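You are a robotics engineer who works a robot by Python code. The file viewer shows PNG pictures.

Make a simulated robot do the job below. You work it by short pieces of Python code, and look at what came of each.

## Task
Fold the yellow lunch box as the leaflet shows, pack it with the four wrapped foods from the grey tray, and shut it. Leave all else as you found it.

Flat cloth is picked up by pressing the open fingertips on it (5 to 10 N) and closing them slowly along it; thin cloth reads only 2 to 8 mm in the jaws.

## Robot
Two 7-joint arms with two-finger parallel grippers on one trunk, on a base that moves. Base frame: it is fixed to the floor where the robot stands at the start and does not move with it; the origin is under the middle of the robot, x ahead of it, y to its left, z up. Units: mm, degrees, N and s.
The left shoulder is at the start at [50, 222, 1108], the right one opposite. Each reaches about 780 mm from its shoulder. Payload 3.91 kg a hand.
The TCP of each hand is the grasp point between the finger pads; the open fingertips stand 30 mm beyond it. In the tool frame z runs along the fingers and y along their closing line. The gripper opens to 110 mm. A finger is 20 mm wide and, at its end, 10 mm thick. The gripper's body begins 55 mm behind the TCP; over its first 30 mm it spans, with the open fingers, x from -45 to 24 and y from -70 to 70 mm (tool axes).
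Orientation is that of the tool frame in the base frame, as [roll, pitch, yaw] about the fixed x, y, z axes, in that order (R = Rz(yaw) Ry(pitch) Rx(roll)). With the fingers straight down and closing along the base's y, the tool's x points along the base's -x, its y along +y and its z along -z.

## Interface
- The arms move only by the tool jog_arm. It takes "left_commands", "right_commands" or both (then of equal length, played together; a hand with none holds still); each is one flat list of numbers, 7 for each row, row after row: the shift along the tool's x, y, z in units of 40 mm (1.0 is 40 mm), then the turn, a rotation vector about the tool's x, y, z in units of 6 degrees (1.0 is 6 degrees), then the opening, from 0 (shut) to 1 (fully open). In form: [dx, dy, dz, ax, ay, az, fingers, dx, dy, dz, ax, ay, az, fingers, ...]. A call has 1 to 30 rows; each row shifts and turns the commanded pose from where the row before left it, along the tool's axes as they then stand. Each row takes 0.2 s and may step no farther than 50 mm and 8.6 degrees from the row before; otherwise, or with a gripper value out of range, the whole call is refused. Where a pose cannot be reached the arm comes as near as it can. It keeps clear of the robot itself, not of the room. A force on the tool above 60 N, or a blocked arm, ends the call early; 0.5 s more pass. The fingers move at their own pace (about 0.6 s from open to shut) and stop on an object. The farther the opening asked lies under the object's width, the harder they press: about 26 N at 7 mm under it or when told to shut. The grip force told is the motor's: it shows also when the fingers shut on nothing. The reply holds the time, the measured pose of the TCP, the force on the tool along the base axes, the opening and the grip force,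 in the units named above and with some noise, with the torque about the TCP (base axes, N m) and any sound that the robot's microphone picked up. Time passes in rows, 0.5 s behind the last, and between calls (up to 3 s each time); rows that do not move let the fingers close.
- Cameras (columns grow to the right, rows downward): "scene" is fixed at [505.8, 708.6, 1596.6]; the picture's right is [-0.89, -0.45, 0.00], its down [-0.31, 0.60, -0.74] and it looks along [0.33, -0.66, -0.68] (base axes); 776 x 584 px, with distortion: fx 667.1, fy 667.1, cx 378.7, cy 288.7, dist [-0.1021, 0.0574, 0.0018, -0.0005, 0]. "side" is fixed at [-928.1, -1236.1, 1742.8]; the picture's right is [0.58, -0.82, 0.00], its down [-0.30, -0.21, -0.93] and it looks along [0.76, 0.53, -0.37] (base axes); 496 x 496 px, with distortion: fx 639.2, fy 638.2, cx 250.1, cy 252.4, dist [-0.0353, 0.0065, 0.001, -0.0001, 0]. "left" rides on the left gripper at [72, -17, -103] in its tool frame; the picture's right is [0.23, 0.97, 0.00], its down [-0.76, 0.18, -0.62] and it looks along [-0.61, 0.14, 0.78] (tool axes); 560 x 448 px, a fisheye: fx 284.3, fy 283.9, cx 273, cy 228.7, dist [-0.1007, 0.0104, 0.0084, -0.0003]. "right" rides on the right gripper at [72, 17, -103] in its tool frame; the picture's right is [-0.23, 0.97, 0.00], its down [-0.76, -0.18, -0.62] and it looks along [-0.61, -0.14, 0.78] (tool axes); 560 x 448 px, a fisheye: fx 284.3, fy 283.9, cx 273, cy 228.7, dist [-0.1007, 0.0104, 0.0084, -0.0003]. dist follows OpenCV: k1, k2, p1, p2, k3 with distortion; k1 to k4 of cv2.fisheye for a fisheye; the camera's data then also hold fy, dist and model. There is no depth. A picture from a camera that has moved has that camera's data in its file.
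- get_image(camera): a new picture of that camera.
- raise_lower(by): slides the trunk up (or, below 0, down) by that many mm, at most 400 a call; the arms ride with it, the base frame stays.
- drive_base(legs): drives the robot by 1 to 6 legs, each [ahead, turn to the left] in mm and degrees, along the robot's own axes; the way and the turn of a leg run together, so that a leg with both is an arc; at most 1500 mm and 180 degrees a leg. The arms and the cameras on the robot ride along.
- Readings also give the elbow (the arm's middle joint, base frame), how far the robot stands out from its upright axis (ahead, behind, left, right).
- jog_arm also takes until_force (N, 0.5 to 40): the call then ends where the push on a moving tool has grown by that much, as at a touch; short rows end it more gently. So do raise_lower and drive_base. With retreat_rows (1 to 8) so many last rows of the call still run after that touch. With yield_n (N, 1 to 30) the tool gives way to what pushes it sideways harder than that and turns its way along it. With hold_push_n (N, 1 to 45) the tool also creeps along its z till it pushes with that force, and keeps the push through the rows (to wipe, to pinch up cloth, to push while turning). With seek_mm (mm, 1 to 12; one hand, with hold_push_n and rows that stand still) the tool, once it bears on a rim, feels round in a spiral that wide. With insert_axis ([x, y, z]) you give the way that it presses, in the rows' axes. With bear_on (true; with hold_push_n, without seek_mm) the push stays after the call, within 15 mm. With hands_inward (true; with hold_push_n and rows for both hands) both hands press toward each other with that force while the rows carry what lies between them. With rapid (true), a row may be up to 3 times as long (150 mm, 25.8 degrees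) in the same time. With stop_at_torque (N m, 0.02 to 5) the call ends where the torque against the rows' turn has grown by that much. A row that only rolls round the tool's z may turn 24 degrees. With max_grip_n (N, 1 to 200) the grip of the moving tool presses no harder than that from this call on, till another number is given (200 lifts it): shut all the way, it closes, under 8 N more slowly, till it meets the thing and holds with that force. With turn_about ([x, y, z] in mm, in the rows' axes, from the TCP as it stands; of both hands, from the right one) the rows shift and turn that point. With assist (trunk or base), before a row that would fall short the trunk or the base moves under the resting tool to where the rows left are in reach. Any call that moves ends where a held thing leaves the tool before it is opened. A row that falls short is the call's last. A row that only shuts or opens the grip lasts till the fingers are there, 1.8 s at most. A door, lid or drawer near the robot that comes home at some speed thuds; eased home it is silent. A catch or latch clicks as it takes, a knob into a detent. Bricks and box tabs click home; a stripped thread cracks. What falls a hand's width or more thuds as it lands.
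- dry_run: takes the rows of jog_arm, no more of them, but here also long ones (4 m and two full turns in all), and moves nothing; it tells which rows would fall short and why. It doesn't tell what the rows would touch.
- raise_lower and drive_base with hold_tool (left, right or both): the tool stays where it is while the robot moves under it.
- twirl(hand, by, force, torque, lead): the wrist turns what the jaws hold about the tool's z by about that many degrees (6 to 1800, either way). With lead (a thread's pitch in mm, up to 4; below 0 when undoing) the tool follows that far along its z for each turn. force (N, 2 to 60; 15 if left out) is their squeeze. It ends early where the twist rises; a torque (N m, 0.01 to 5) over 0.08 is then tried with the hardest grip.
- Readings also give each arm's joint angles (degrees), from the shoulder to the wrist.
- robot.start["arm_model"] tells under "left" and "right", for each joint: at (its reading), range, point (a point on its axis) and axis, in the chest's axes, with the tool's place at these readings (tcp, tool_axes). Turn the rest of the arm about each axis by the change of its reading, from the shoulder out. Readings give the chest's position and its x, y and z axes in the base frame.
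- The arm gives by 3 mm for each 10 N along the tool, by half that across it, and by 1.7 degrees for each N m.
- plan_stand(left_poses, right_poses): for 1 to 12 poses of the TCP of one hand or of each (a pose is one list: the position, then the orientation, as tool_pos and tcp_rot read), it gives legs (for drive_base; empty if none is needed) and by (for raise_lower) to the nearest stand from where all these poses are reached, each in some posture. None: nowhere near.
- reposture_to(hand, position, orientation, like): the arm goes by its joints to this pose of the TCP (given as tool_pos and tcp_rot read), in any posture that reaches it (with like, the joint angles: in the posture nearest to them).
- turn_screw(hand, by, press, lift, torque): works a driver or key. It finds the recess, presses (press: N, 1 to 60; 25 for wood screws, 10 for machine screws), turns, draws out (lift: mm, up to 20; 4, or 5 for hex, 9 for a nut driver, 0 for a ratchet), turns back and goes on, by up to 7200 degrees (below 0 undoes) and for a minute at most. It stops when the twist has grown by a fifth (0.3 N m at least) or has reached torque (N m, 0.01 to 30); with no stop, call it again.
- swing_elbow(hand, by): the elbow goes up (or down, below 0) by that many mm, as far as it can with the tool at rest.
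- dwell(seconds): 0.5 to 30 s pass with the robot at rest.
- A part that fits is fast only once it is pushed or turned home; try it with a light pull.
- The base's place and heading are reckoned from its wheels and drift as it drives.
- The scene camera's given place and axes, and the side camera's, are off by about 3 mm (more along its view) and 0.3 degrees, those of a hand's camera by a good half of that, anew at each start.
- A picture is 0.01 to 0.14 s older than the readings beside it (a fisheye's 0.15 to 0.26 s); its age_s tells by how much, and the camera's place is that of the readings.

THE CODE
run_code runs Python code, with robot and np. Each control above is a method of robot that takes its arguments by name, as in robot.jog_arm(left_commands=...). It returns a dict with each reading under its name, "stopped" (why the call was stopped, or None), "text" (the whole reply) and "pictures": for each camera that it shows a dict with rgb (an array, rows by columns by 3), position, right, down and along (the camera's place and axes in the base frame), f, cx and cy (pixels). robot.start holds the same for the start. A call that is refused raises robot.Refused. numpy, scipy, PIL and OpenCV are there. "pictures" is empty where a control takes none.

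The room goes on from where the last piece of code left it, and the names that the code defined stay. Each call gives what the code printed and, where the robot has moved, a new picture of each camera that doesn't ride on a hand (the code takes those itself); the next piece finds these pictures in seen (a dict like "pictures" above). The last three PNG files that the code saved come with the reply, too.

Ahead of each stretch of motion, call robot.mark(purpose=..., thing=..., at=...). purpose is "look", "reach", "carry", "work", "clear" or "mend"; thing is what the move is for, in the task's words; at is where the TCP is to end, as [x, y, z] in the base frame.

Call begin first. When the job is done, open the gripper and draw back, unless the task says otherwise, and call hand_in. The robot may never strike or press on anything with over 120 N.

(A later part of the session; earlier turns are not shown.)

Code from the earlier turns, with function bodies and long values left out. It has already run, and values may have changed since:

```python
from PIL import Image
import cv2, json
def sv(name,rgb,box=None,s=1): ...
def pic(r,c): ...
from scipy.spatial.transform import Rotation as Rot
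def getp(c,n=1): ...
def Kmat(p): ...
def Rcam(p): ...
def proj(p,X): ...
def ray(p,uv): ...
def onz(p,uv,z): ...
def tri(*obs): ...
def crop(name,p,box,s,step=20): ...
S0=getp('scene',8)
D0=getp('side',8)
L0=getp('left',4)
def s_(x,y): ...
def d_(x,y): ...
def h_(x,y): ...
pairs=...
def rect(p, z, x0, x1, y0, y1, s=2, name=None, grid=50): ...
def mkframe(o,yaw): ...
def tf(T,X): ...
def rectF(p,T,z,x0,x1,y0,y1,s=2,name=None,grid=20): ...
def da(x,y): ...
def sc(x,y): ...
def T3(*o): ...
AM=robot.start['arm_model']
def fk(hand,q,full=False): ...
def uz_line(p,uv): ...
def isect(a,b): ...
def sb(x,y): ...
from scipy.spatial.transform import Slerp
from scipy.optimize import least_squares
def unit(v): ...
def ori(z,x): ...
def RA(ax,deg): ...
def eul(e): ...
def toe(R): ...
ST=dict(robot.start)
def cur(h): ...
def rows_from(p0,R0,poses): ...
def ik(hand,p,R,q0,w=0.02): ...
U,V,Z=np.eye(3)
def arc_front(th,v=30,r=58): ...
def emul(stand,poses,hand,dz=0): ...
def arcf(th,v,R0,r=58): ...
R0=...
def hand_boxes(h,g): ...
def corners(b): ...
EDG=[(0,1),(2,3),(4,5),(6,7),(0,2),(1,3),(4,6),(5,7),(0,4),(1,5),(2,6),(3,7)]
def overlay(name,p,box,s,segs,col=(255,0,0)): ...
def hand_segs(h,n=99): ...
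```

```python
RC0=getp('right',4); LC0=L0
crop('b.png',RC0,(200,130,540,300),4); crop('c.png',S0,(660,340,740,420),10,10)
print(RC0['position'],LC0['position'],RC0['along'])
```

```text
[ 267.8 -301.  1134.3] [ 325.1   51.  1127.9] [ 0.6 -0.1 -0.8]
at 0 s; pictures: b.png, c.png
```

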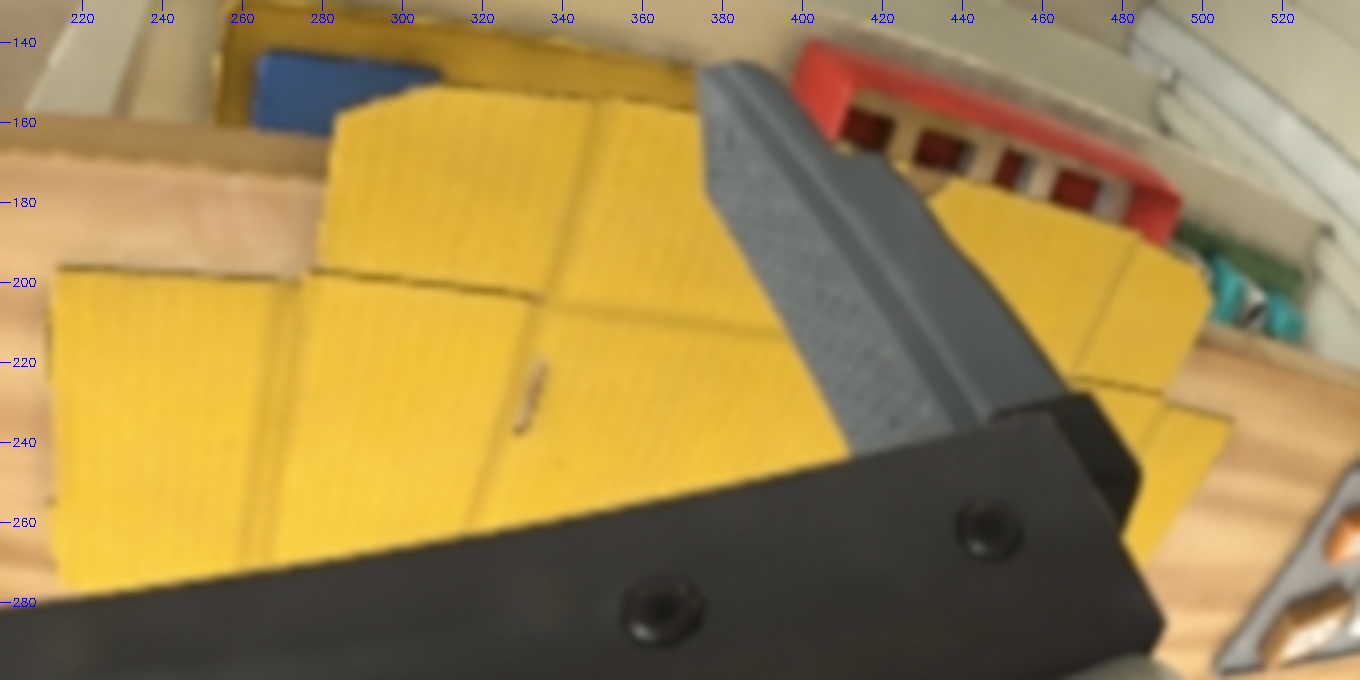

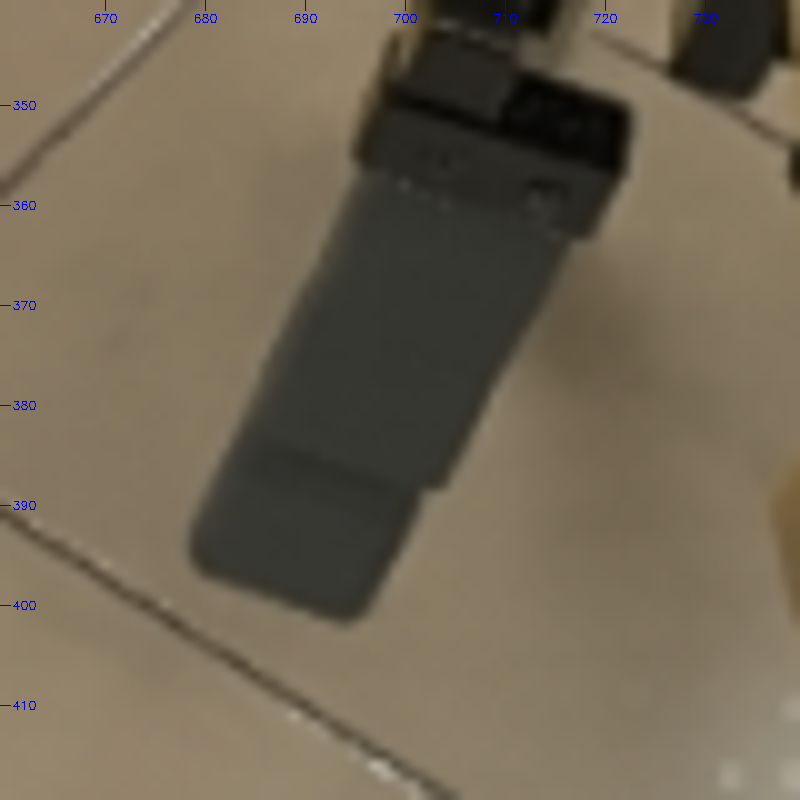

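```python
def l_(x,y): return (x/5-.5,90+y/5-.5)
def r_(x,y): return (200+x/4-.5,130+y/4-.5)
obs={k:{'s':s_(*a),'d':d_(*b)} for k,(a,b) in pairs.items()}
obs['FR'].update(l=l_(199,288),r=r_(541,298)); obs['FL'].update(l=l_(822,633),r=r_(1070,378)); obs['BR'].update(l=l_(189,654))
obs['Rf'].update(r=r_(56,268)); obs['lidR'].update(l=l_(208,778))
obs['Lf']={'s':s_(552,946),'l':l_(1293,877),'r':r_(1233,420)}
obs['notch']={'s':s_(1123,670),'l':l_(517,261)}
obs['earL']={'s':s_(820,922),'l':l_(1153,615),'r':r_(1213,292),'d':d_(128,285)}
obs['slotRf']={'s':s_(1058,422),'l':l_(196,394),'r':r_(531,399),'d':d_(668,476)}
obs['slotRb']={'s':s_(899,334),'l':l_(192,583),'d':d_(820,428)}
obs['slotLf']={'s':s_(745,683),'l':l_(769,716),'d':d_(377,290)}
cams={'s':S0,'d':D0,'l':LC0,'r':RC0}
def adj(p,x):
    q=dict(p); Rm=Rot.from_rotvec(np.radians(x[3:6])).as_matrix(); q['position']=p['position']+x[:3]
    for k in('right','down','along'): q[k]=Rm@p[k]
    return q
pl,Rl=cur('left'); pr,Rr_=cur('right')
def b7(x,y): return (110+x/7-.5,165+y/7-.5)
known=[('s',pl+Rl@[0,64,30],(686.7,399.2)),('d',pl+Rl@[0,60,28],b7(199,625)),('d',pl+Rl@[0,-60,28],b7(399,683)),('d',pr+Rr_@[0,60,28],b7(806,868)),('d',pr+Rr_@[0,-60,28],b7(1058,944))]
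keys=list(obs); 
def res(x):
    cs={c:adj(cams[c],x[6*i:6*i+6]) for i,c in enumerate('sdlr')}; out=[]
    for i,c in enumerate('sdlr'):
        f=1 if c in 'sd' else .6; out+=list(x[6*i:6*i+3]/(3*f))+list(x[6*i+3:6*i+6]/(.3*f))
    for j,k in enumerate(keys):
        X=np.r_[x[25+2*j:27+2*j],x[24]]
        for c,uv in obs[k].items(): out+=list((proj(cs[c],X)[0]-uv)/.5)
    for c,X,uv in known: out+=list((proj(cs[c],X)[0]-uv)/.7)
    return np.array(out)
x0=np.r_[np.zeros(24),840,np.concatenate([onz(S0,obs[k]['s'],840)[:2] for k in keys])]
sol=least_squares(res,x0,loss='soft_l1'); x=sol.x
np.set_printoptions(precision=2)
print(x[:24].reshape(4,6),x[24],np.sqrt(np.mean(sol.fun**2)))
CAL={'scene':x[0:6].copy(),'side':x[6:12].copy()}
HC={'left':np.r_[Rl.T@x[12:15],Rl.T@x[15:18]],'right':np.r_[Rr_.T@x[18:21],Rr_.T@x[21:24]]}
PT={k:np.r_[x[25+2*j:27+2*j],x[24]] for j,k in enumerate(keys)}
c0=np.mean([PT[k] for k in('FR','FL','BR','BL')],0); dv=PT['Lf']-PT['Rf']; yaw=np.degrees(np.arctan2(dv[1],dv[0]))-90
B=mkframe(c0,yaw); Bi=np.linalg.inv(B); print(c0,yaw)
for k in keys: print(k,tf(Bi,PT[k]))
S0c=adj(S0,CAL['scene']); rectF(S0c,B,0,-180,400,-300,300,2.5,'a.png');
```

```text
[[-0.12  1.61 -2.35 -0.1   0.24 -0.25]
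 [ 0.02  0.14  0.92  0.06 -0.01 -0.06]
 [-0.35  2.1   0.22  0.16 -0.06  0.15]
 [ 1.5  -0.24 -0.41  0.03 -0.03 -0.1 ]] 842.4570073195689 0.679387526070215
[ 592.86 -182.24  842.46] -20.130455766724822
FR [ -81.09 -122.39    0.  ]
BR [  81.07 -120.69    0.  ]
FL [-81.03 121.71   0.  ]
BL [ 81.04 121.37   0.  ]
Rf [ -73.71 -273.25    0.  ]
Rb [  71.99 -272.21    0.  ]
lidR [ 153.11 -116.18    0.  ]
lidL [152.77 115.31   0.  ]
Lf [-73.71 273.93   0.  ]
notch [-142.19    1.16    0.  ]
earL [-134.44  195.51    0.  ]
slotRf [ -42.17 -116.51    0.  ]
slotRb [  41.47 -117.03    0.  ]
slotLf [-42.78 117.1    0.  ]
at 0 s; pictures: a.png
```

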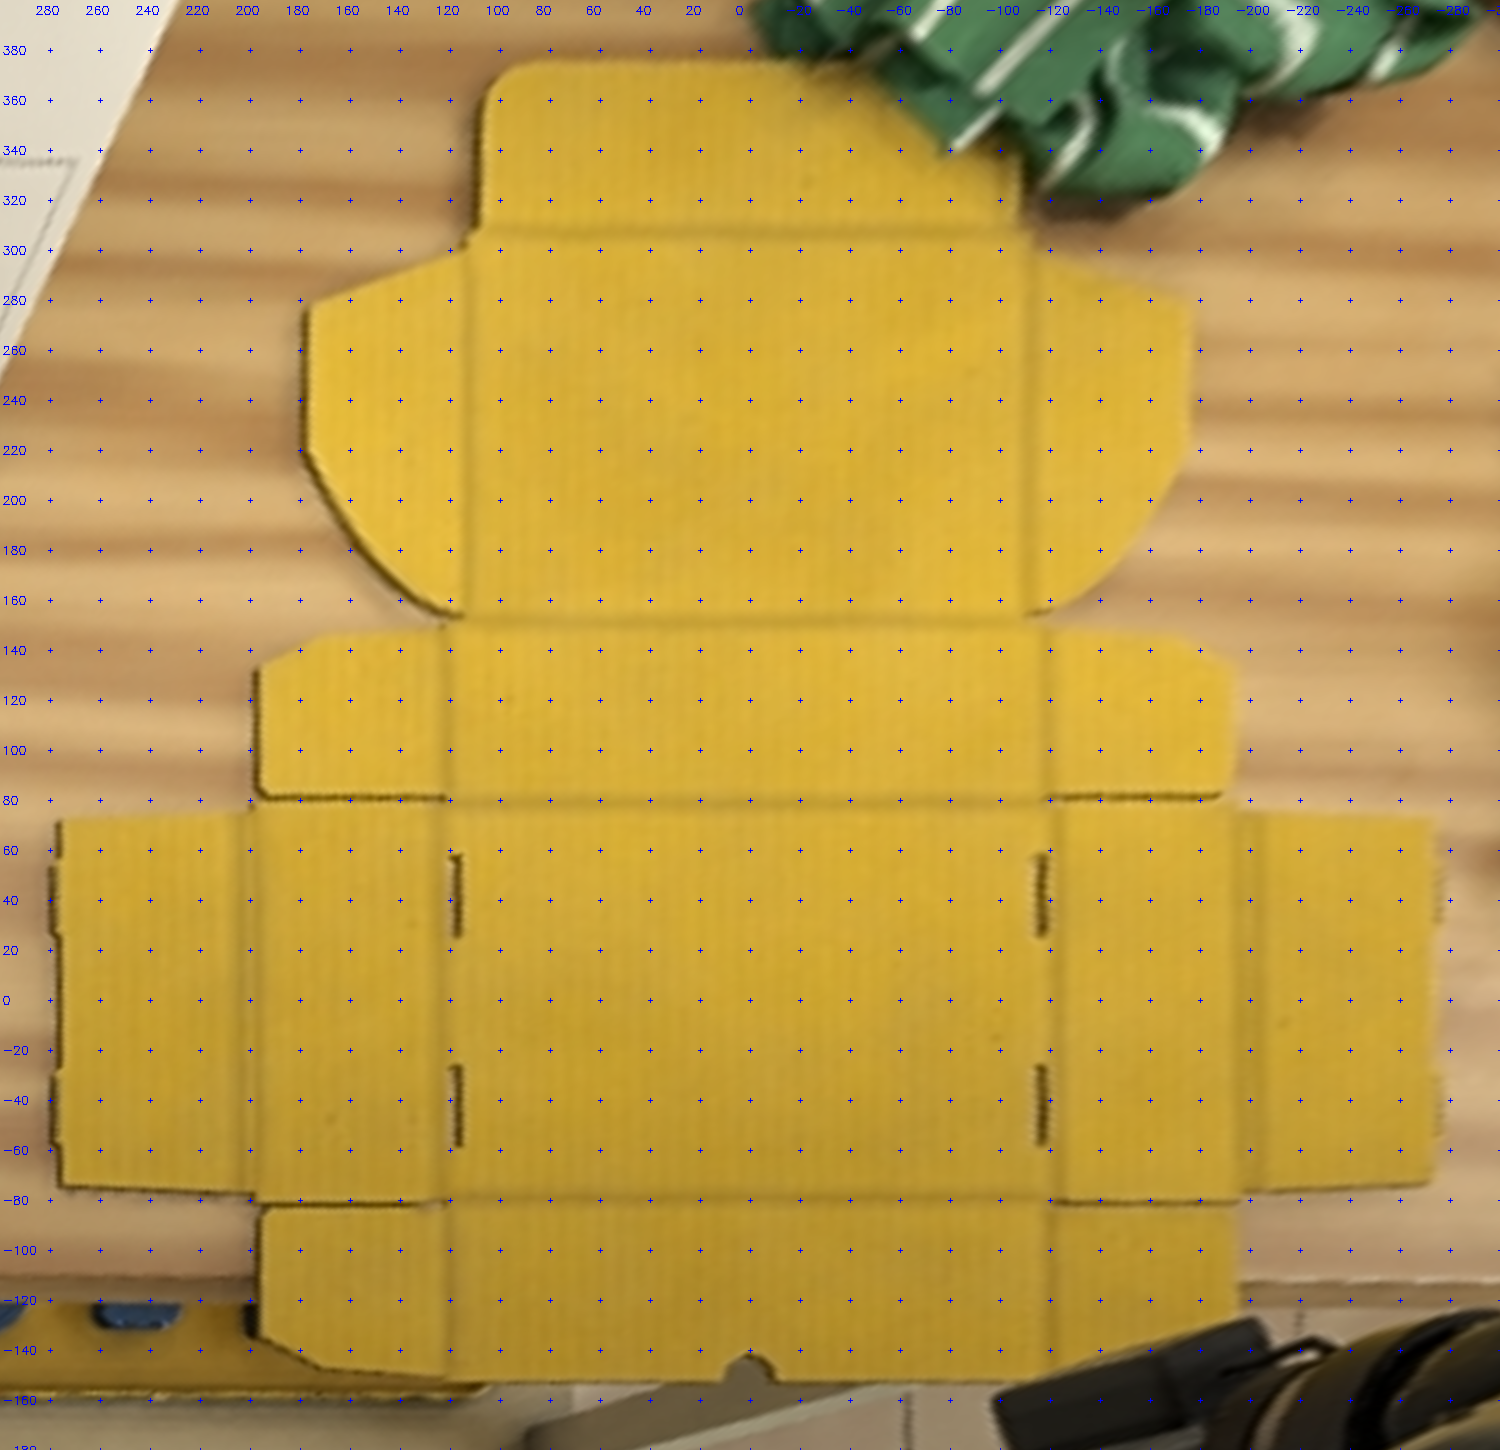

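```python
TIP=30
def tp(tip,R,g=0,side=0):
    # TCP from the fingertip point; side=+-1: inner pad face of that finger
    return np.asarray(tip,float)-R@np.array([0,side*g*55,TIP])
def emul(stand,poses,hand,dz=0):
    c=np.array(ST['chest position']); c[2]=0
    ps=[(np.array(p,float)-[stand[0],stand[1],-842+dz]+c,R,1) for p,R in poses]
    r=robot.dry_run(**{hand+'_commands':rows_from(*cur(hand),ps)}); return r['text'][:170]
RLd=ori(-Z,-V)   # left: down, camera to the right; y = -u
RRd=ori(-Z,-U)
print(RLd)
for stand in((-520,120),(-540,120),(-520,80)):
  for dz in (0,60):
    R45=RA(V,-45)@RLd
    ps=[(tp((-175,95,60),R45),R45),(tp((-160,95,-15),R45),R45),(tp((-140,95,-10),R45),R45),(tp((-120,95,35),R45),R45),(tp((-79,95,45),RA(V,-20)@RLd),RA(V,-20)@RLd),(tp((-45,95,40),RLd),RLd),(tp((-79,95,30),RLd),RLd),(tp((-139,185,30),RLd),RLd),(tp((-139,190,50),RA(U,-14)@RLd),RA(U,-14)@RLd)]
    Rh=RA(U,-30)@RA(V,-20)@RLd; ps+=[(tp((-60,120,0),Rh),Rh)]
    print(stand,dz,emul(stand,ps,'left',dz))
    Rh=RA(U,25)@RRd
    R1=ori((.35,.75,-.55),U); R2=ori((-.05,.8,-.57),U)
    ps=[(tp((0,-40,60),Rh),Rh),(tp((0,-40,0),Rh),Rh),(tp((0,-40,100),Rh),Rh),(tp((100,-120,60),R1),R1),(tp((130,-120,5),R1),R1),(tp((130,-20,5),R1),R1),(tp((80,-10,90),R2),R2),(tp((20,-10,55),R2),R2),(tp((-20,-10,45),R2),R2)]
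    print('   ',emul(stand,ps,'right',dz))
```

```text
[[ 0. -1. -0.]
 [-1.  0. -0.]
 [ 0.  0. -1.]]
(-520, 120) 0 every row is in reach
    right hand would fall short: row 2, 4, 5, 6, 7, 8, 9 (row 2: joint 1, 2 at its end (1 is at the shoulder); short by 29.0 mm and 0.0 degrees; another posture of the arm re
(-520, 120) 60 every row is in reach
    right hand would fall short: row 1, 2, 3, 4, 5, 6, 7, 8, 9 (row 1: joint 1, 2 at its end (1 is at the shoulder); short by 18.0 mm and 1.0 degrees; another posture of the 
(-540, 120) 0 every row is in reach
    right hand would fall short: row 1, 2, 3, 4, 5, 6, 7, 8, 9 (row 1: joint 1, 2 at its end (1 is at the shoulder); short by 8.0 mm and 1.0 degrees; another posture of the a
(-540, 120) 60 every row is in reach
    right hand would fall short: row 1, 2, 3, 4, 5, 6, 7, 8, 9 (row 1: joint 1, 2 at its end (1 is at the shoulder); short by 35.0 mm and 3.0 degrees; another posture of the 
(-520, 80) 0 every row is in reach
    right hand would fall short: row 1, 2, 3, 4, 5, 6, 7, 8, 9 (row 1: joint 1, 2 at its end (1 is at the shoulder); short by 12.0 mm and 1.0 degrees; another posture of the 
(-520, 80) 60 every row is in reach
    right hand would fall short: row 1, 2, 3, 4, 5, 6, 7, 8, 9 (row 1: joint 1, 2 at its end (1 is at the shoulder); short by 36.0 mm and 3.0 degrees; another posture of the
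at 0 s; pictures: scene, side
```

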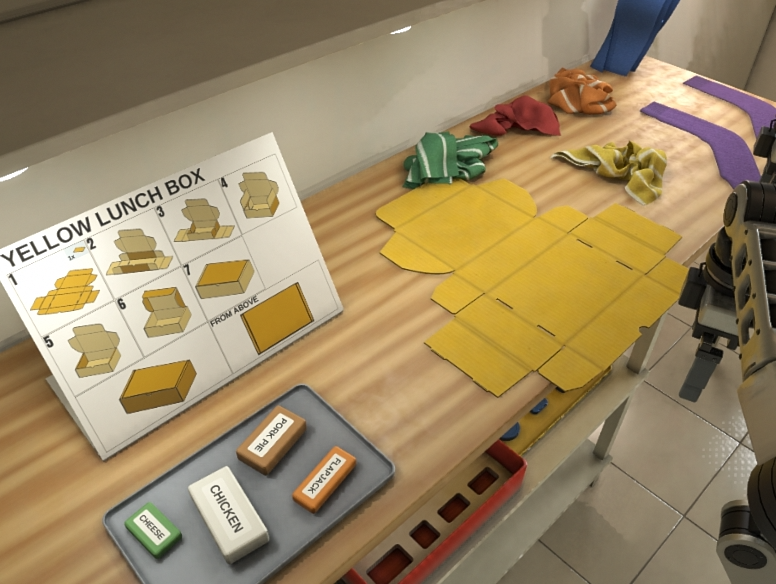

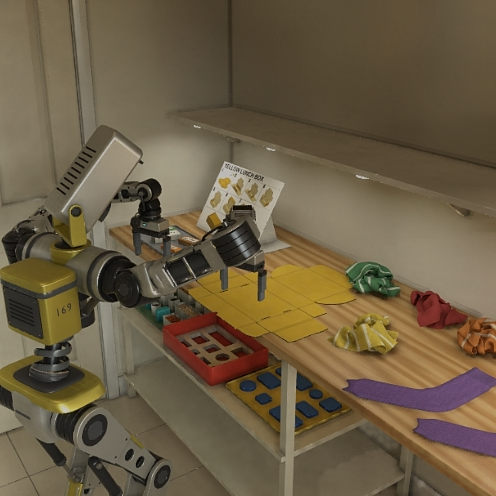

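```python
Mm=np.diag([1,-1,1.])
def emulR(stand,poses,dz=0):
    return emul((stand[0],-stand[1]),[(Mm@np.array(p,float),Mm@R@Mm) for p,R in poses],'left',dz)
for stand in((-520,120),(-500,120)):
  for dz in (0,):
    Rh=RA(U,25)@RRd
    for cam in (U,-U):
        R1=ori((.35,.75,-.55),cam); R2=ori((-.05,.8,-.57),cam)
        ps=[(tp((0,-40,60),Rh),Rh),(tp((0,-40,0),Rh),Rh),(tp((0,-40,100),Rh),Rh)]
        if cam[0]>0: Rm=ori((.2,.6,-.7),V); ps+=[(tp((50,-100,100),Rm),Rm)]
        ps+=[(tp((100,-120,60),R1),R1),(tp((130,-120,5),R1),R1),(tp((130,-20,5),R1),R1),(tp((80,-10,90),R2),R2),(tp((20,-10,55),R2),R2),(tp((-20,-10,45),R2),R2)]
        print(stand,cam,emulR(stand,ps,dz))
    R1=ori((.35,.75,-.55),Z); R2=ori((-.2,.7,-.68),Z)
    Rh=RA(U,25)@ori(-Z,V)
    ps=[(tp((0,-40,60),Rh),Rh),(tp((0,-40,0),Rh),Rh),(tp((0,-40,100),Rh),Rh),(tp((100,-120,60),R1),R1),(tp((130,-120,5),R1),R1),(tp((130,-20,5),R1),R1),(tp((80,-10,90),R2),R2),(tp((20,-10,55),R2),R2),(tp((-20,-10,45),R2),R2)]
    print(stand,'up',emulR(stand,ps,dz))
```

```text
(-520, 120) [1. 0. 0.] every row is in reach
(-520, 120) [-1. -0. -0.] left hand would fall short: row 5, 6 (row 5: joint 7 at its end (1 is at the shoulder); short by 49.0 mm and 0.0 degrees; another posture of the arm reaches the last pose
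(-520, 120) up left hand would fall short: row 7 (row 7: joint 4 at its end (1 is at the shoulder); short by 19.0 mm and 8.0 degrees; another posture of the arm reaches the last pose; w
(-500, 120) [1. 0. 0.] every row is in reach
(-500, 120) [-1. -0. -0.] left hand would fall short: row 5 (row 5: joint 7 at its end (1 is at the shoulder); short by 31.0 mm and 0.0 degrees; another posture of the arm reaches the last pose; w
(-500, 120) up every row is in reach
at 0 s; pictures: scene, side
```

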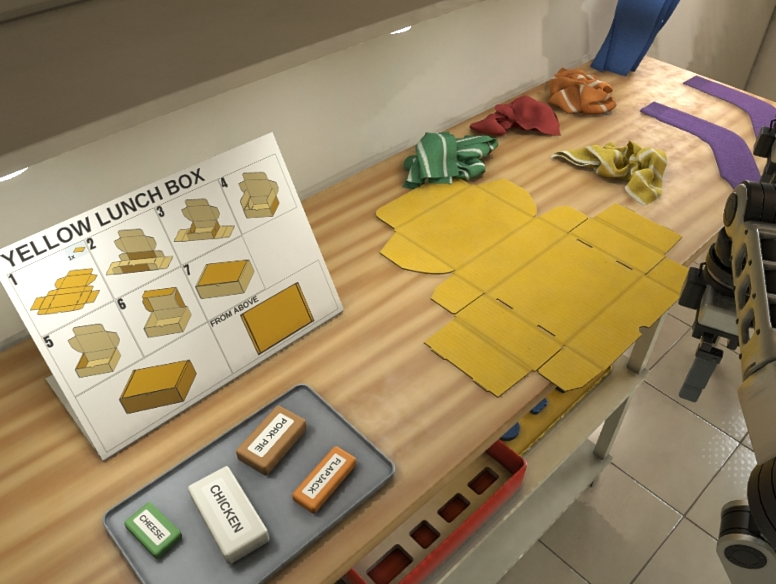

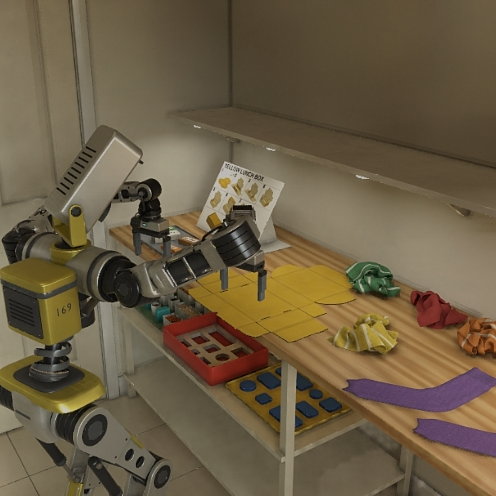

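```python
def upd(r,show=True):
    for k,v in r.items():
        if k not in('pictures',): ST[k]=v
    if show:
        s='t=%.1f stop=%s'%(r.get('time',0),r.get('stopped'))
        for h in('left','right'):
            if h+'_tool_pos' in r:
                p,R=cur(h); s+='\n %s tip(B)=%s F(B)=%s T=%s open=%.1f gf=%.1f q=%s'%(h[0],np.round(tf(Bi,p+R[:,2]*TIP),1),np.round(Bi[:3,:3]@r[h+'_force'],1),np.round(Bi[:3,:3]@r[h+'_torque'],2),r[h+'_opening'],r[h+'_gripper_force'],np.round(r[h+'_joint angles']).astype(int))
        print(s)
        for ln in r['text'].split('\n'):
            if not any(ln.startswith(a) for a in('time','left_','right_','trunk travel','robot x','stands out','chest')): print('  >',ln)
    return r
tgt=tf(B,[-505,115,0])[:2]; x0_,y0_,h0_=ST['robot x, y, heading']
def endp(legs):
    x,y,h=x0_,y0_,np.radians(h0_)
    for s,a in legs:
        a=np.radians(a); c=s if abs(a)<1e-6 else 2*s/a*np.sin(a/2); x+=c*np.cos(h+a/2); y+=c*np.sin(h+a/2); h+=a
    return np.array([x,y])
mk=lambda z:[[20,z[0]],[z[1],0],[35,yaw-z[0]-h0_]]
z=least_squares(lambda z:endp(mk(z))-tgt,[35,130]).x; legs=[[round(float(a),1) for a in l] for l in mk(z)]; print(tgt,legs)
robot.mark(purpose='reach',thing='yellow lunch box',at=[float(a) for a in tf(B,[0,-40,30])])
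r=upd(robot.drive_base(legs=legs)); print(r['text'])
```

```text
[158.29  99.53] [[20.0, 38.3], [140.4, 0.0], [35.0, -58.5]]
t=5.8 stop=None
 l tip(B)=[-108.   188.6  152.8] F(B)=[-0.5  0.3  0. ] T=[ 0.03 -0.02 -0.02] open=109.9 gf=0.0 q=[ 100   27  -82  103  -78  100 -102]
 r tip(B)=[-161.7 -197.4  158.3] F(B)=[-0.6 -0.5 -0.2] T=[ 0.   -0.01  0.  ] open=109.9 gf=0.1 q=[ -12  120   20  121  -61   81 -143]
time: 5.8
left_tool_pos: [556.4, 32.0, 1025.3]
left_tcp_rot: [180.0, 0.0, 160.5]
left_force: [-0.4, 0.5, 0.0]
left_torque: [0.02, -0.03, -0.02]
left_opening: 109.9
left_gripper_force: 0.0
left_joint angles: [100.3, 27.0, -81.8, 103.2, -77.9, 100.3, -102.1]
left_elbow: [574.2, 314.3, 1158.3]
right_tool_pos: [373.1, -311.9, 1030.8]
right_tcp_rot: [-180.0, 0.1, 160.7]
right_force: [-0.7, -0.3, -0.2]
right_torque: [0.0, -0.01, 0.0]
right_opening: 109.9
right_gripper_force: 0.1
right_joint angles: [-11.5, 120.5, 20.2, 120.6, -60.8, 80.6, -143.3]
right_elbow: [93.6, -379.0, 1256.5]
trunk travel left (down, up): [-350.0, 132.0]
robot x, y, heading: [161.4, 98.4, -19.6]
stands out: [443.0, 293.0, 398.0, 550.0]
chest position: [159.1, 101.1, 1108.7]
chest axes: [[0.9429, -0.333, -0.0001], [0.333, 0.9429, -0.0002], [0.0002, 0.0002, 1.0]]
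at 6 s; pictures: scene, side
```

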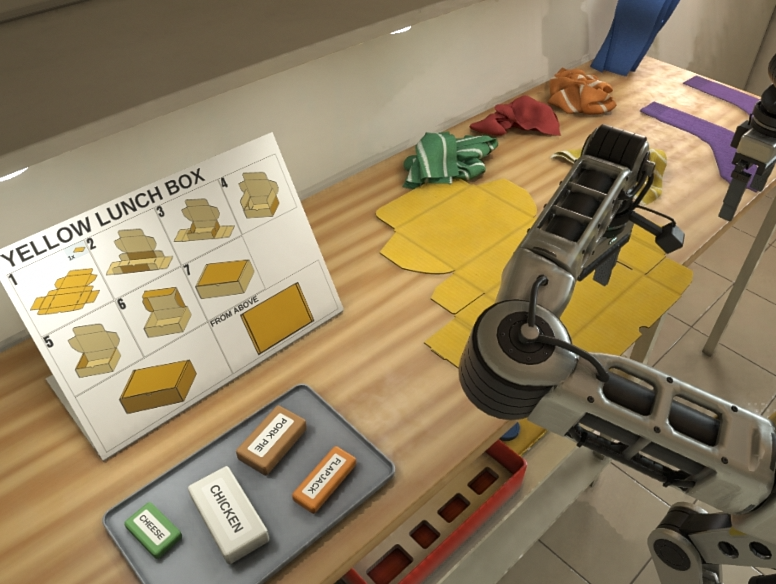

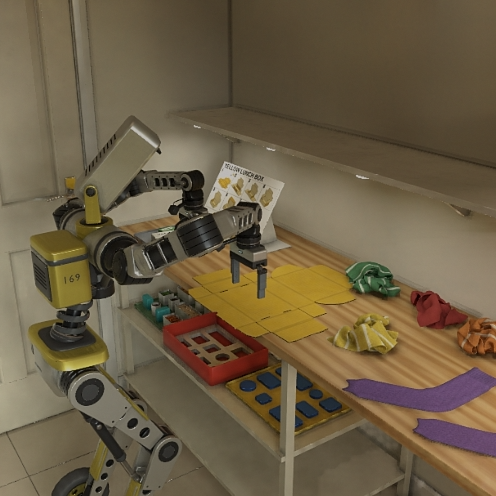

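```python
def hinge(p,ax,deg):
    T=np.eye(4); R=RA(ax,deg); T[:3,:3]=R; T[:3,3]=np.asarray(p,float)-R@p; return T
def panels(a):
    g=lambda k:a.get(k,0); out={}
    def P(T,pts): return tf(T,np.c_[np.array(pts,float),np.zeros(len(pts))])
    I=np.eye(4); out['base']=P(I,[(-78.5,-123.5),(78.5,-123.5),(78.5,123.5),(-78.5,123.5)])
    Tf=hinge([-78.5,0,0],V,g('f')); out['f']=P(Tf,[(-78.5,-120),(-78.5,120),(-152,120),(-152,-120)])
    Tb=hinge([78.5,0,0],-V,g('b')); out['b']=P(Tb,[(78.5,-120),(78.5,120),(151.5,120),(151.5,-120)])
    Tl=Tb@hinge([151.5,0,0],-V,g('lid')); out['lid']=P(Tl,[(151.5,-112.5),(151.5,112.5),(307,112.5),(307,-112.5)])
    Tt=Tl@hinge([307,0,0],-V,g('t')); out['t']=P(Tt,[(307,-107),(307,107),(358,105),(370,100),(376,88),(376,-88),(370,-100),(358,-105)])
    for s,n in((1,'L'),(-1,'R')):
        for T,e,nm in((Tf,-1,'ef'),(Tb,1,'eb')):
            out[nm+n]=P(T@hinge([0,s*120,0],s*U,g(nm+n)),[(e*82,s*120),(e*82,s*195),(e*134,s*195),(e*147,s*171),(e*150,s*120)])
        Ts=hinge([0,s*123.5,0],s*U,g('s'+n)); out['s'+n]=P(Ts,[(-80,s*123.5),(80,s*123.5),(80,s*196),(-80,s*196)])
        T1=Ts@hinge([0,s*196,0],s*U,g('i'+n)/2); out['sp'+n]=P(T1,[(-77,s*196),(77,s*196),(77,s*203),(-77,s*203)])
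        T2=T1@hinge([0,s*203,0],s*U,g('i'+n)/2); out['i'+n]=P(T2,[(-77,s*203),(77,s*203),(73,s*273.5),(-73,s*273.5)])
        out['d'+n]=P(Tl@hinge([0,s*112.5,0],s*U,g('d'+n)),[(154,s*112.5),(156,s*124),(168,s*142),(190,s*160),(220,s*176),(278,s*176),(302,s*112.5)])
        for e in(1,-1): out['slot%d%s'%(e,n)]=P(I,[(e*26,s*115),(e*58,s*115),(e*58,s*118.5),(e*26,s*118.5)])
    return out
def box_segs(T,a):
    out=[]
    for k,P in panels(a).items():
        Q=tf(T,P); out+=[(Q[i],Q[(i+1)%len(Q)]) for i in range(len(Q))]
    return out
ODO=np.eye(4)   # world(start) -> odometry frame
def move_cam(p,T):
    q=dict(p); q['position']=tf(T,p['position'])
    for k in('right','down','along'): q[k]=T[:3,:3]@p[k]
    return q
def cam(c,n=3):
    p=getp(c,n)
    if c in CAL: return move_cam(adj(p,CAL[c]),ODO)
    Rt=cur(c)[1]; return adj(p,np.r_[Rt@HC[c][:3],Rt@HC[c][3:]])
LC=cam('left'); RC=cam('right')
overlay('a.png',LC,(0,40,440,320),3,box_segs(B,{})); overlay('b.png',RC,(220,60,560,320),4,box_segs(B,{}))
overlay('c.png',cam('scene'),(560,60,776,310),5,hand_segs('left',4)+hand_segs('right',4))
```

```text
at 6 s; pictures: a.png, b.png, c.png
```

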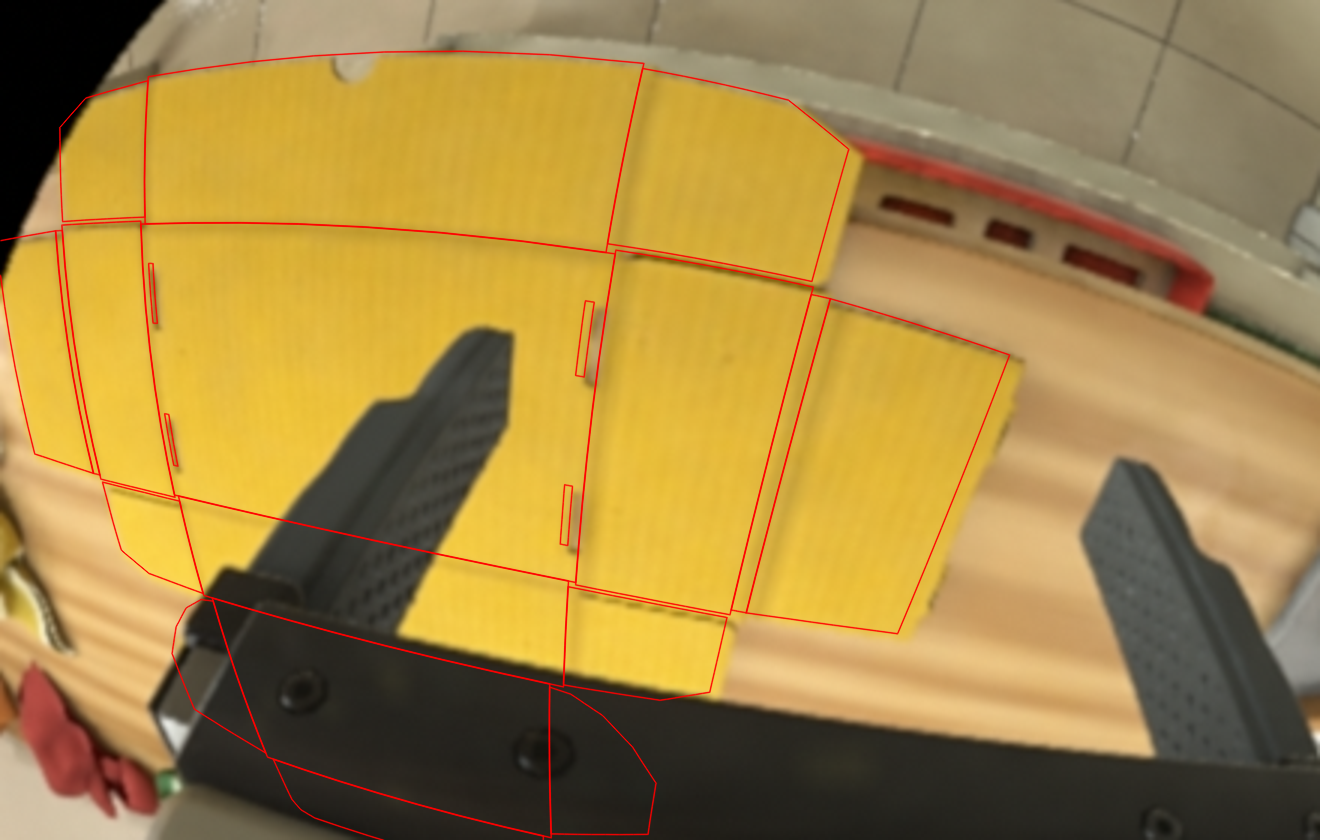

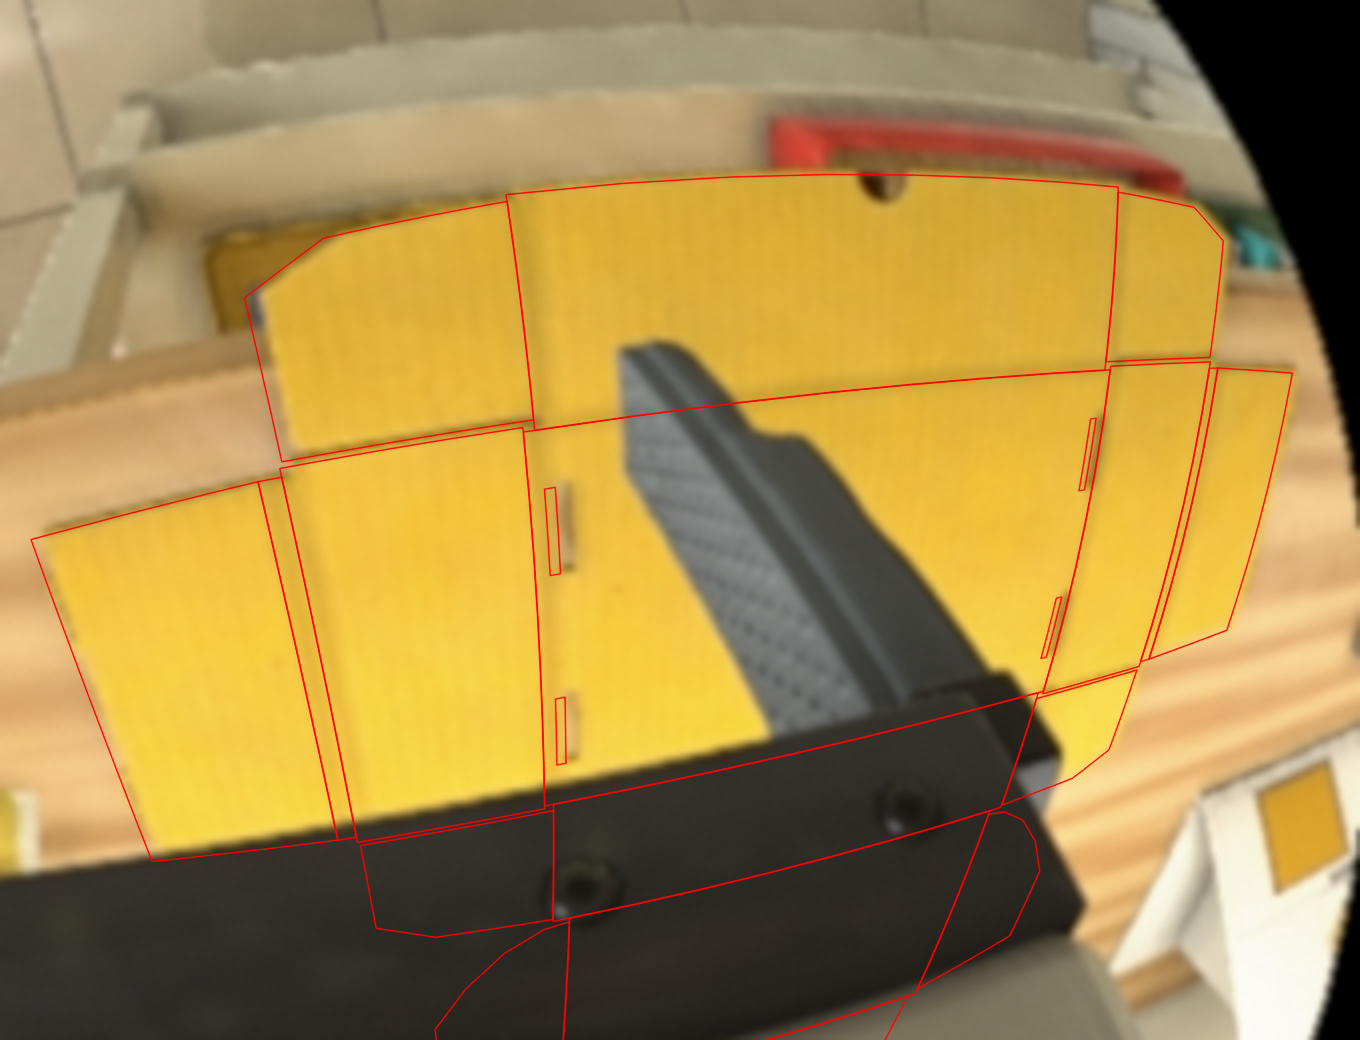

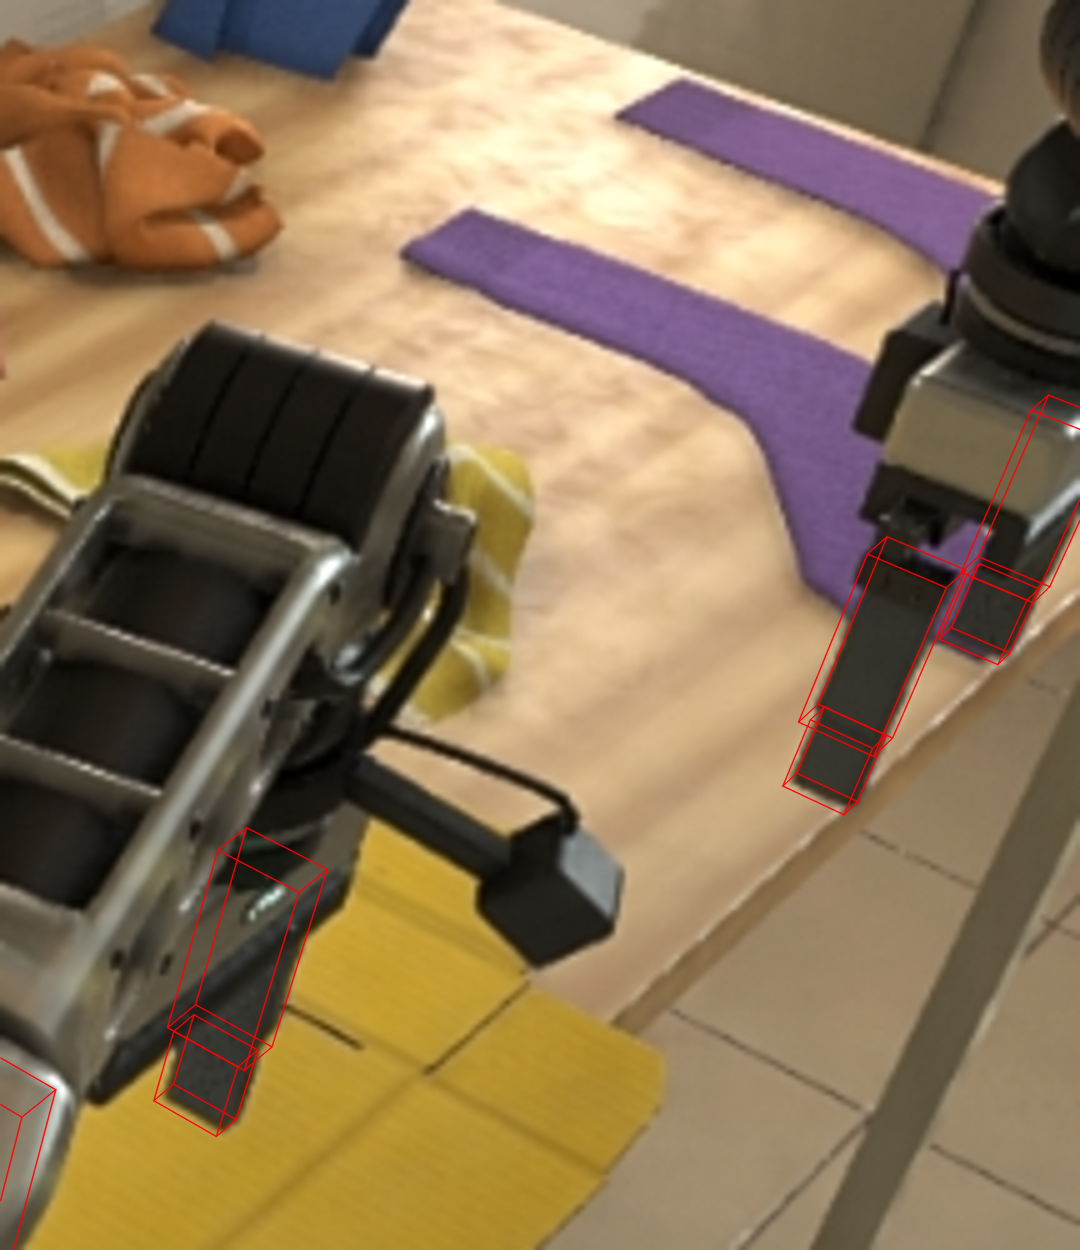

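```python
def px(box,s,x,y): return np.array([box[0]+x/s-.5,box[1]+y/s-.5])
def fit_pose(T0,ob,withz=True):
    def mkT(x): return T0@mkframe([x[0],x[1],x[3] if withz else 0],x[2])
    f=lambda x:np.concatenate([proj(p,tf(mkT(x),X))[0]-uv for p,X,uv in ob]+[[x[3]*.1]])
    s=least_squares(f,np.zeros(4),loss='soft_l1'); print('fit',s.x,'rms',np.sqrt(np.mean(s.fun**2))); return mkT(s.x)
ob=[(LC,X,px((0,40),3,*q)) for X,q in [((-42,117,0),(596,346)),((42,117,0),(575,522)),((-42,-117,0),(155,298)),((42,-117,0),(175,445)),((-73.5,273.7,0),(1025,360)),((-134.4,195.5,0),(865,153))]]
ob+=[(RC,X,px((220,60),4,*q)) for X,q in [((-42,-117,0),(566,526)),((42,-117,0),(574,725)),((-42,117,0),(1096,454)),((42,117,0),(1059,629)),((-73.5,-273.5,0),(45,530)),((-134.4,-195.5,0),(262,291))]]
B0w=B.copy(); Bn=fit_pose(B,ob); 
Bn[2,3]=B[2,3]
ODO=Bn@np.linalg.inv(B0w); B=Bn.copy(); Bi=np.linalg.inv(B); TB=B.copy()   # TB: table frame (odometry), B: the box
def hand_boxes(h,g):
    o=g*55; s=-17 if h=='left' else 17
    return [((-10,10),(o,o+10),(5,30)),((-10,10),(-o-10,-o),(5,30)),((-11,11),(o,o+15),(-55,5)),((-11,11),(-o-15,-o),(-55,5)),
            ((-24,24),(-58,58),(-110,-58)),((-45,-24),(-25,25),(-125,-75)),((58,98),(s-20,s+20),(-132,-90)),((20,70),(s/2-12,s/2+12),(-130,-112)),((-33,33),(-36,36),(-225,-110))]
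def poly_pts(P,step=4):
    o=P[0]; e1=unit(P[1]-P[0]); n=unit(np.cross(P[1]-P[0],P[2]-P[1])); e2=np.cross(n,e1)
    q=np.c_[(P-o)@e1,(P-o)@e2]; g=np.stack(np.meshgrid(np.arange(q[:,0].min(),q[:,0].max(),step),np.arange(q[:,1].min(),q[:,1].max(),step)),-1).reshape(-1,2)
    ins=np.ones(len(g),bool)
    for i in range(len(q)):
        d=q[(i+1)%len(q)]-q[i]; ins&=(d[0]*(g[:,1]-q[i,1])-d[1]*(g[:,0]-q[i,0]))>=-1e-6
    E=[np.linspace(P[i],P[(i+1)%len(P)],int(np.linalg.norm(P[(i+1)%len(P)]-P[i])/2)+2) for i in range(len(P))]
    return np.vstack([o+g[ins,:1]*e1+g[ins,1:]*e2]+E)
PN=['tip+','tip-','fin+','fin-','body','lump','cam','arm','wrist']
def sdist(X,b):
    c=np.mean(b,1); hh=np.diff(b,axis=1)[:,0]/2; d=np.abs(X-c)-hh
    return np.linalg.norm(np.maximum(d,0),axis=1)+np.minimum(d.max(1),0)
def clear(h,pose,a,lim=8):
    p,R,g=pose; out=[]
    for k,P in panels(a).items():
        if k.startswith('slot'): continue
        X=(poly_pts(P)-p)@R
        for n,b in zip(PN,hand_boxes(h,g)):
            d=sdist(X,np.array(b,float)).min()
            if d<lim: out.append('%s/%s %.0f'%(n,k,d))
    return out
def hh_clear(pl,pr):
    best=(1e9,)
    for n,b in zip(PN,hand_boxes('left',pl[2])):
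        G=np.stack(np.meshgrid(*[np.linspace(*r,6) for r in b]),-1).reshape(-1,3)@pl[1].T+pl[0]; X=(G-pr[0])@pr[1]
        for m,c in zip(PN,hand_boxes('right',pr[2])): best=min(best,(round(sdist(X,np.array(c,float)).min()),n,m))
    return best
def here(h):
    p,R=cur(h); return (tf(Bi,p),Bi[:3,:3]@R,GO[h])
GO={'left':1.,'right':1.}
def Pz(tip,R,g=0.,side=0): return (tp(tip,R,g,side),R,g)
def path(start,wps,n=None,v=30,w=7,ease=True,rnd=0):
    # start,wps: (p,R,g) in box frame; v mm/row, w deg/row (peak); returns row poses
    K=[start]+list(wps); cost=[max(np.linalg.norm(b[0]-a[0])/v,np.degrees(Rot.from_matrix(a[1].T@b[1]).magnitude())/w,1e-3) for a,b in zip(K,K[1:])]
    s=np.r_[0,np.cumsum(cost)]; tot=s[-1]
    if n is None: n=int(np.ceil(tot+(1.5 if ease else 0)))
    wt=np.ones(n)
    if ease and n>=4: wt[0]=.55; wt[-1]=.35; wt[-2]=.75
    t=np.minimum(np.cumsum(wt)/wt.sum()*tot,tot)
    Pp=np.array([k[0] for k in K]); sl=Slerp(s,Rot.from_matrix([k[1] for k in K]))
    f=lambda x:np.array([np.interp(x,s,Pp[:,i]) for i in range(3)])
    out=[]
    for x in t:
        r_=min(rnd,x,tot-x); p=np.mean([f(x+d) for d in np.linspace(-r_,r_,7)],0)
        out.append((p,sl(x).as_matrix(),float(np.clip(np.interp(x,s,[k[2] for k in K]),0,1))))
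    return out
def cmds(h,poses):
    return rows_from(*cur(h),[(tf(B,p),B[:3,:3]@R,g) for p,R,g in poses])
def pad(ps,n): return ps+[ps[-1]]*(n-len(ps))
def go(left=None,right=None,dry=False,show=True,**kw):
    n=max(len(left or []),len(right or [])); a={}
    for h,ps in(('left',left),('right',right)):
        if ps: a[h+'_commands']=cmds(h,pad(ps,n))
    if dry: t=robot.dry_run(**a)['text']; print(n,'rows:',t); return t
    r=upd(robot.jog_arm(**a,**kw),show)
    for h,ps in(('left',left),('right',right)):
        if ps: GO[h]=ps[-1][2]
    return r
def mark(purpose,thing,pose): robot.mark(purpose=purpose,thing=thing,at=[round(float(a),1) for a in tf(B,pose[0])])
# plan: front wall
Rh=RA(U,22)@ori(-Z,V)
HOLD=Pz((0,-45,1),Rh,0.)
def fw_pose(th,g=.55):
    # left hand, outer finger (tool +y) pushes the front wall at angle th
    sl=np.interp(th,[0,35,95,125],[45,45,0,-5]); R=RA(V,-sl)@RLd
    w=np.array([-np.cos(np.radians(th)),0,np.sin(np.radians(th))]); nrm=np.array([np.sin(np.radians(th)),0,np.cos(np.radians(th))])
    C=np.array([-78.5,92,-1.])-nrm*1
    if th<90-sl: tip=C+w*73.5+R[:,2]*22
    else: tip=C+w*51.5
    return Pz(tip,R,g,1)
for th in (0,15,30,45,60,75,90,105,120,130):
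    ps=fw_pose(th); print(th,ps[0],clear('left',ps,{'f':th}),hh_clear(ps,HOLD),clear('right',HOLD,{'f':th}))
```

```text
fit [-0.22  4.92 -0.25  1.29] rms 0.6535947213079238
0 [-136.27   92.     25.05] ['tip+/f 1', 'fin+/f 2'] (128, 'cam', 'body') ['tip+/base -2', 'tip-/base -2']
15 [-134.02   92.     44.1 ] ['tip+/f 2', 'fin+/f 2'] (129, 'cam', 'body') ['tip+/base -2', 'tip-/base -2']
30 [-126.92   92.     61.93] ['tip+/f 2', 'fin+/f 3'] (127, 'cam', 'body') ['tip+/base -2', 'tip-/base -2']
45 [-112.05   92.     75.03] ['tip+/f 2', 'fin+/f 3'] (109, 'cam', 'body') ['tip+/base -2', 'tip-/base -2']
60 [-92.52  92.    82.71] ['tip+/f 1', 'fin+/f 2'] (90, 'cam', 'body') ['tip+/base -2', 'tip-/base -2']
75 [-71.34  92.    85.29] ['tip+/f 1', 'fin+/f 2'] (56, 'cam', 'cam') ['tip+/base -2', 'tip-/base -2']
90 [-51.28  92.    82.41] ['tip+/f 1', 'fin+/f 3'] (18, 'cam', 'cam') ['tip+/base -2', 'tip-/base -2']
105 [-35.03  92.    78.11] ['tip+/f 1', 'fin+/f 7'] (0, 'cam', 'cam') ['tip+/base -2', 'tip-/base -2', 'body/f 3']
120 [-21.27  92.    71.82] ['tip+/f 1'] (-3, 'cam', 'cam') ['tip+/base -2', 'tip-/base -2']
130 [-13.41  92.    66.34] ['tip+/f 1'] (-5, 'cam', 'cam') ['tip+/base -2', 'tip-/base -2']
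at 6 s; pictures: none, as the robot has not moved
```

```python
def chest():
    T=np.eye(4); T[:3,:3]=np.array(ST['chest axes']).T; T[:3,3]=ST['chest position']; return T
def ikB(h,pose,q0,w=.02):
    Ci=np.linalg.inv(chest()); return ik(h,tf(Ci,tf(B,pose[0])),Ci[:3,:3]@B[:3,:3]@pose[1],np.array(q0,float),w)
Rh=RA(U,20)@ori(-Z,U)
HOLD=Pz((0,-60,1),Rh,0.); PRE=Pz((-10,-75,85),Rh,1.)
for th in (90,105,120,130): print(hh_clear(fw_pose(th),HOLD))
q,e=ikB('right',PRE,[85,20,-70,75,-75,85,50]); print(q,e)
print(ikB('right',HOLD,q))
mark('reach','yellow lunch box',PRE)
r=upd(robot.reposture_to(hand='right',position=[float(a) for a in tf(B,PRE[0])],orientation=[float(a) for a in toe(B[:3,:3]@PRE[1])],like=[float(a) for a in q]))
```

```text
(52, 'cam', 'body')
(50, 'cam', 'body')
(47, 'cam', 'body')
(45, 'cam', 'body')
[ 80.98  48.53 -72.17  89.54 -81.04  87.72  41.59] 0.004762058911397705
(array([ 73.14,  45.17, -75.84,  85.9 , -86.41,  78.37,  38.64]), np.float64(0.001450128879643397))
t=9.9 stop=None
 l tip(B)=[-108.5  182.8  152.9] F(B)=[-0.4 -0.1  1.1] T=[0.02 0.02 0.  ] open=109.9 gf=0.0 q=[ 100   27  -82  103  -78  100 -102]
 r tip(B)=[-10.4 -74.7  85. ] F(B)=[ 0.4  0.4 -0.1] T=[-0.01 -0.    0.02] open=109.9 gf=0.0 q=[ 80  48 -71  90 -82  88  42]
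at 10 s; pictures: scene, side
```

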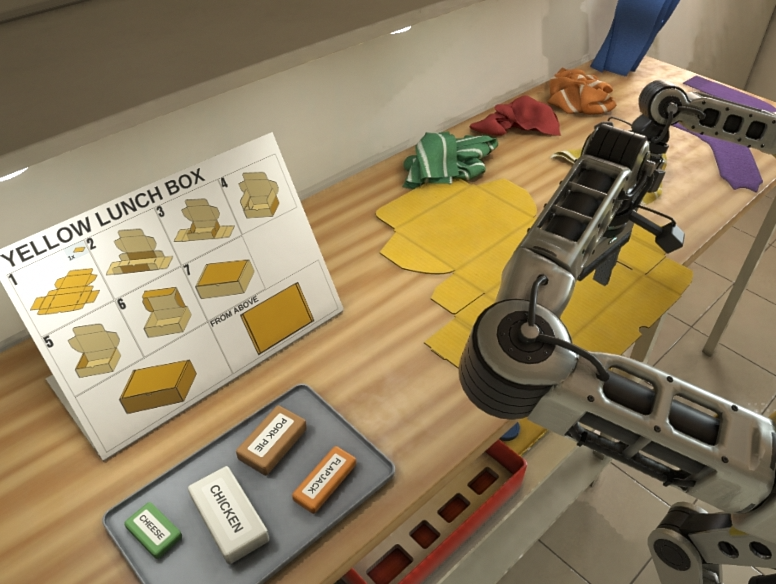

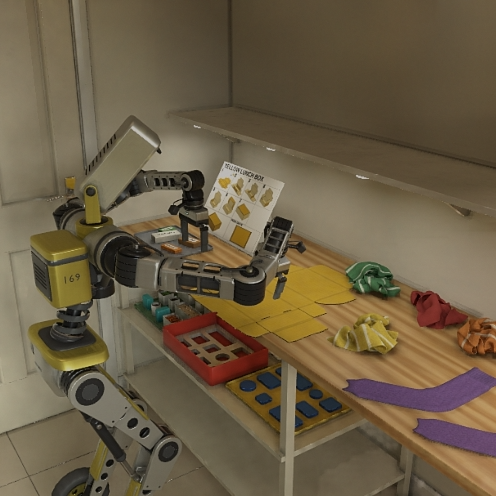

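```python
def sh(ps,d,g=None): return (ps[0]+np.asarray(d,float),ps[1],ps[2] if g is None else g)
P0=sh(fw_pose(0),(-8,0,-8)); P0a=sh(P0,(-42,0,42))
lp=path(here('left'),[P0a,P0],v=28,w=7.5,rnd=.7); n=len(lp)
HOLD=Pz((0,-60,-1.5),Rh,0.)
rp=path(here('right'),[sh(HOLD,(0,0,9))],n=n-5)+path(sh(HOLD,(0,0,9)),[HOLD],n=5,ease=False)
print(min(hh_clear(a,b) for a,b in zip(lp,rp)),[c for p in lp for c in clear('left',p,{})])
t=go(lp,rp,dry=True)
if 'every' in t:
    mark('reach','yellow lunch box front wall',P0); go(lp,rp)
    LC=cam('left'); RC=cam('right')
    overlay('a.png',LC,(0,0,560,448),2,box_segs(B,{})); overlay('b.png',RC,(0,0,560,448),2,box_segs(B,{}))
```

```text
(152, 'cam', 'lump') []
17 rows: every row is in reach
t=13.6 stop=None
 l tip(B)=[-124.4   93.2   -5.3] F(B)=[ 0.3 -0.2  0.6] T=[ 0.   -0.01  0.01] open=60.9 gf=0.0 q=[  90    3 -115  121 -142   95   36]
 r tip(B)=[ -0.3 -61.    3. ] F(B)=[-1.4 -0.5  8.7] T=[-0.03  0.05 -0.01] open=0.0 gf=20.7 q=[ 73  45 -76  86 -87  78  39]
  > left joints allow a turn about the tool's z of: [140.0, -160.0]
  > right joints allow a turn about the tool's z of: [130.0, -210.0]
at 14 s; pictures: scene, side, a.png, b.png
```

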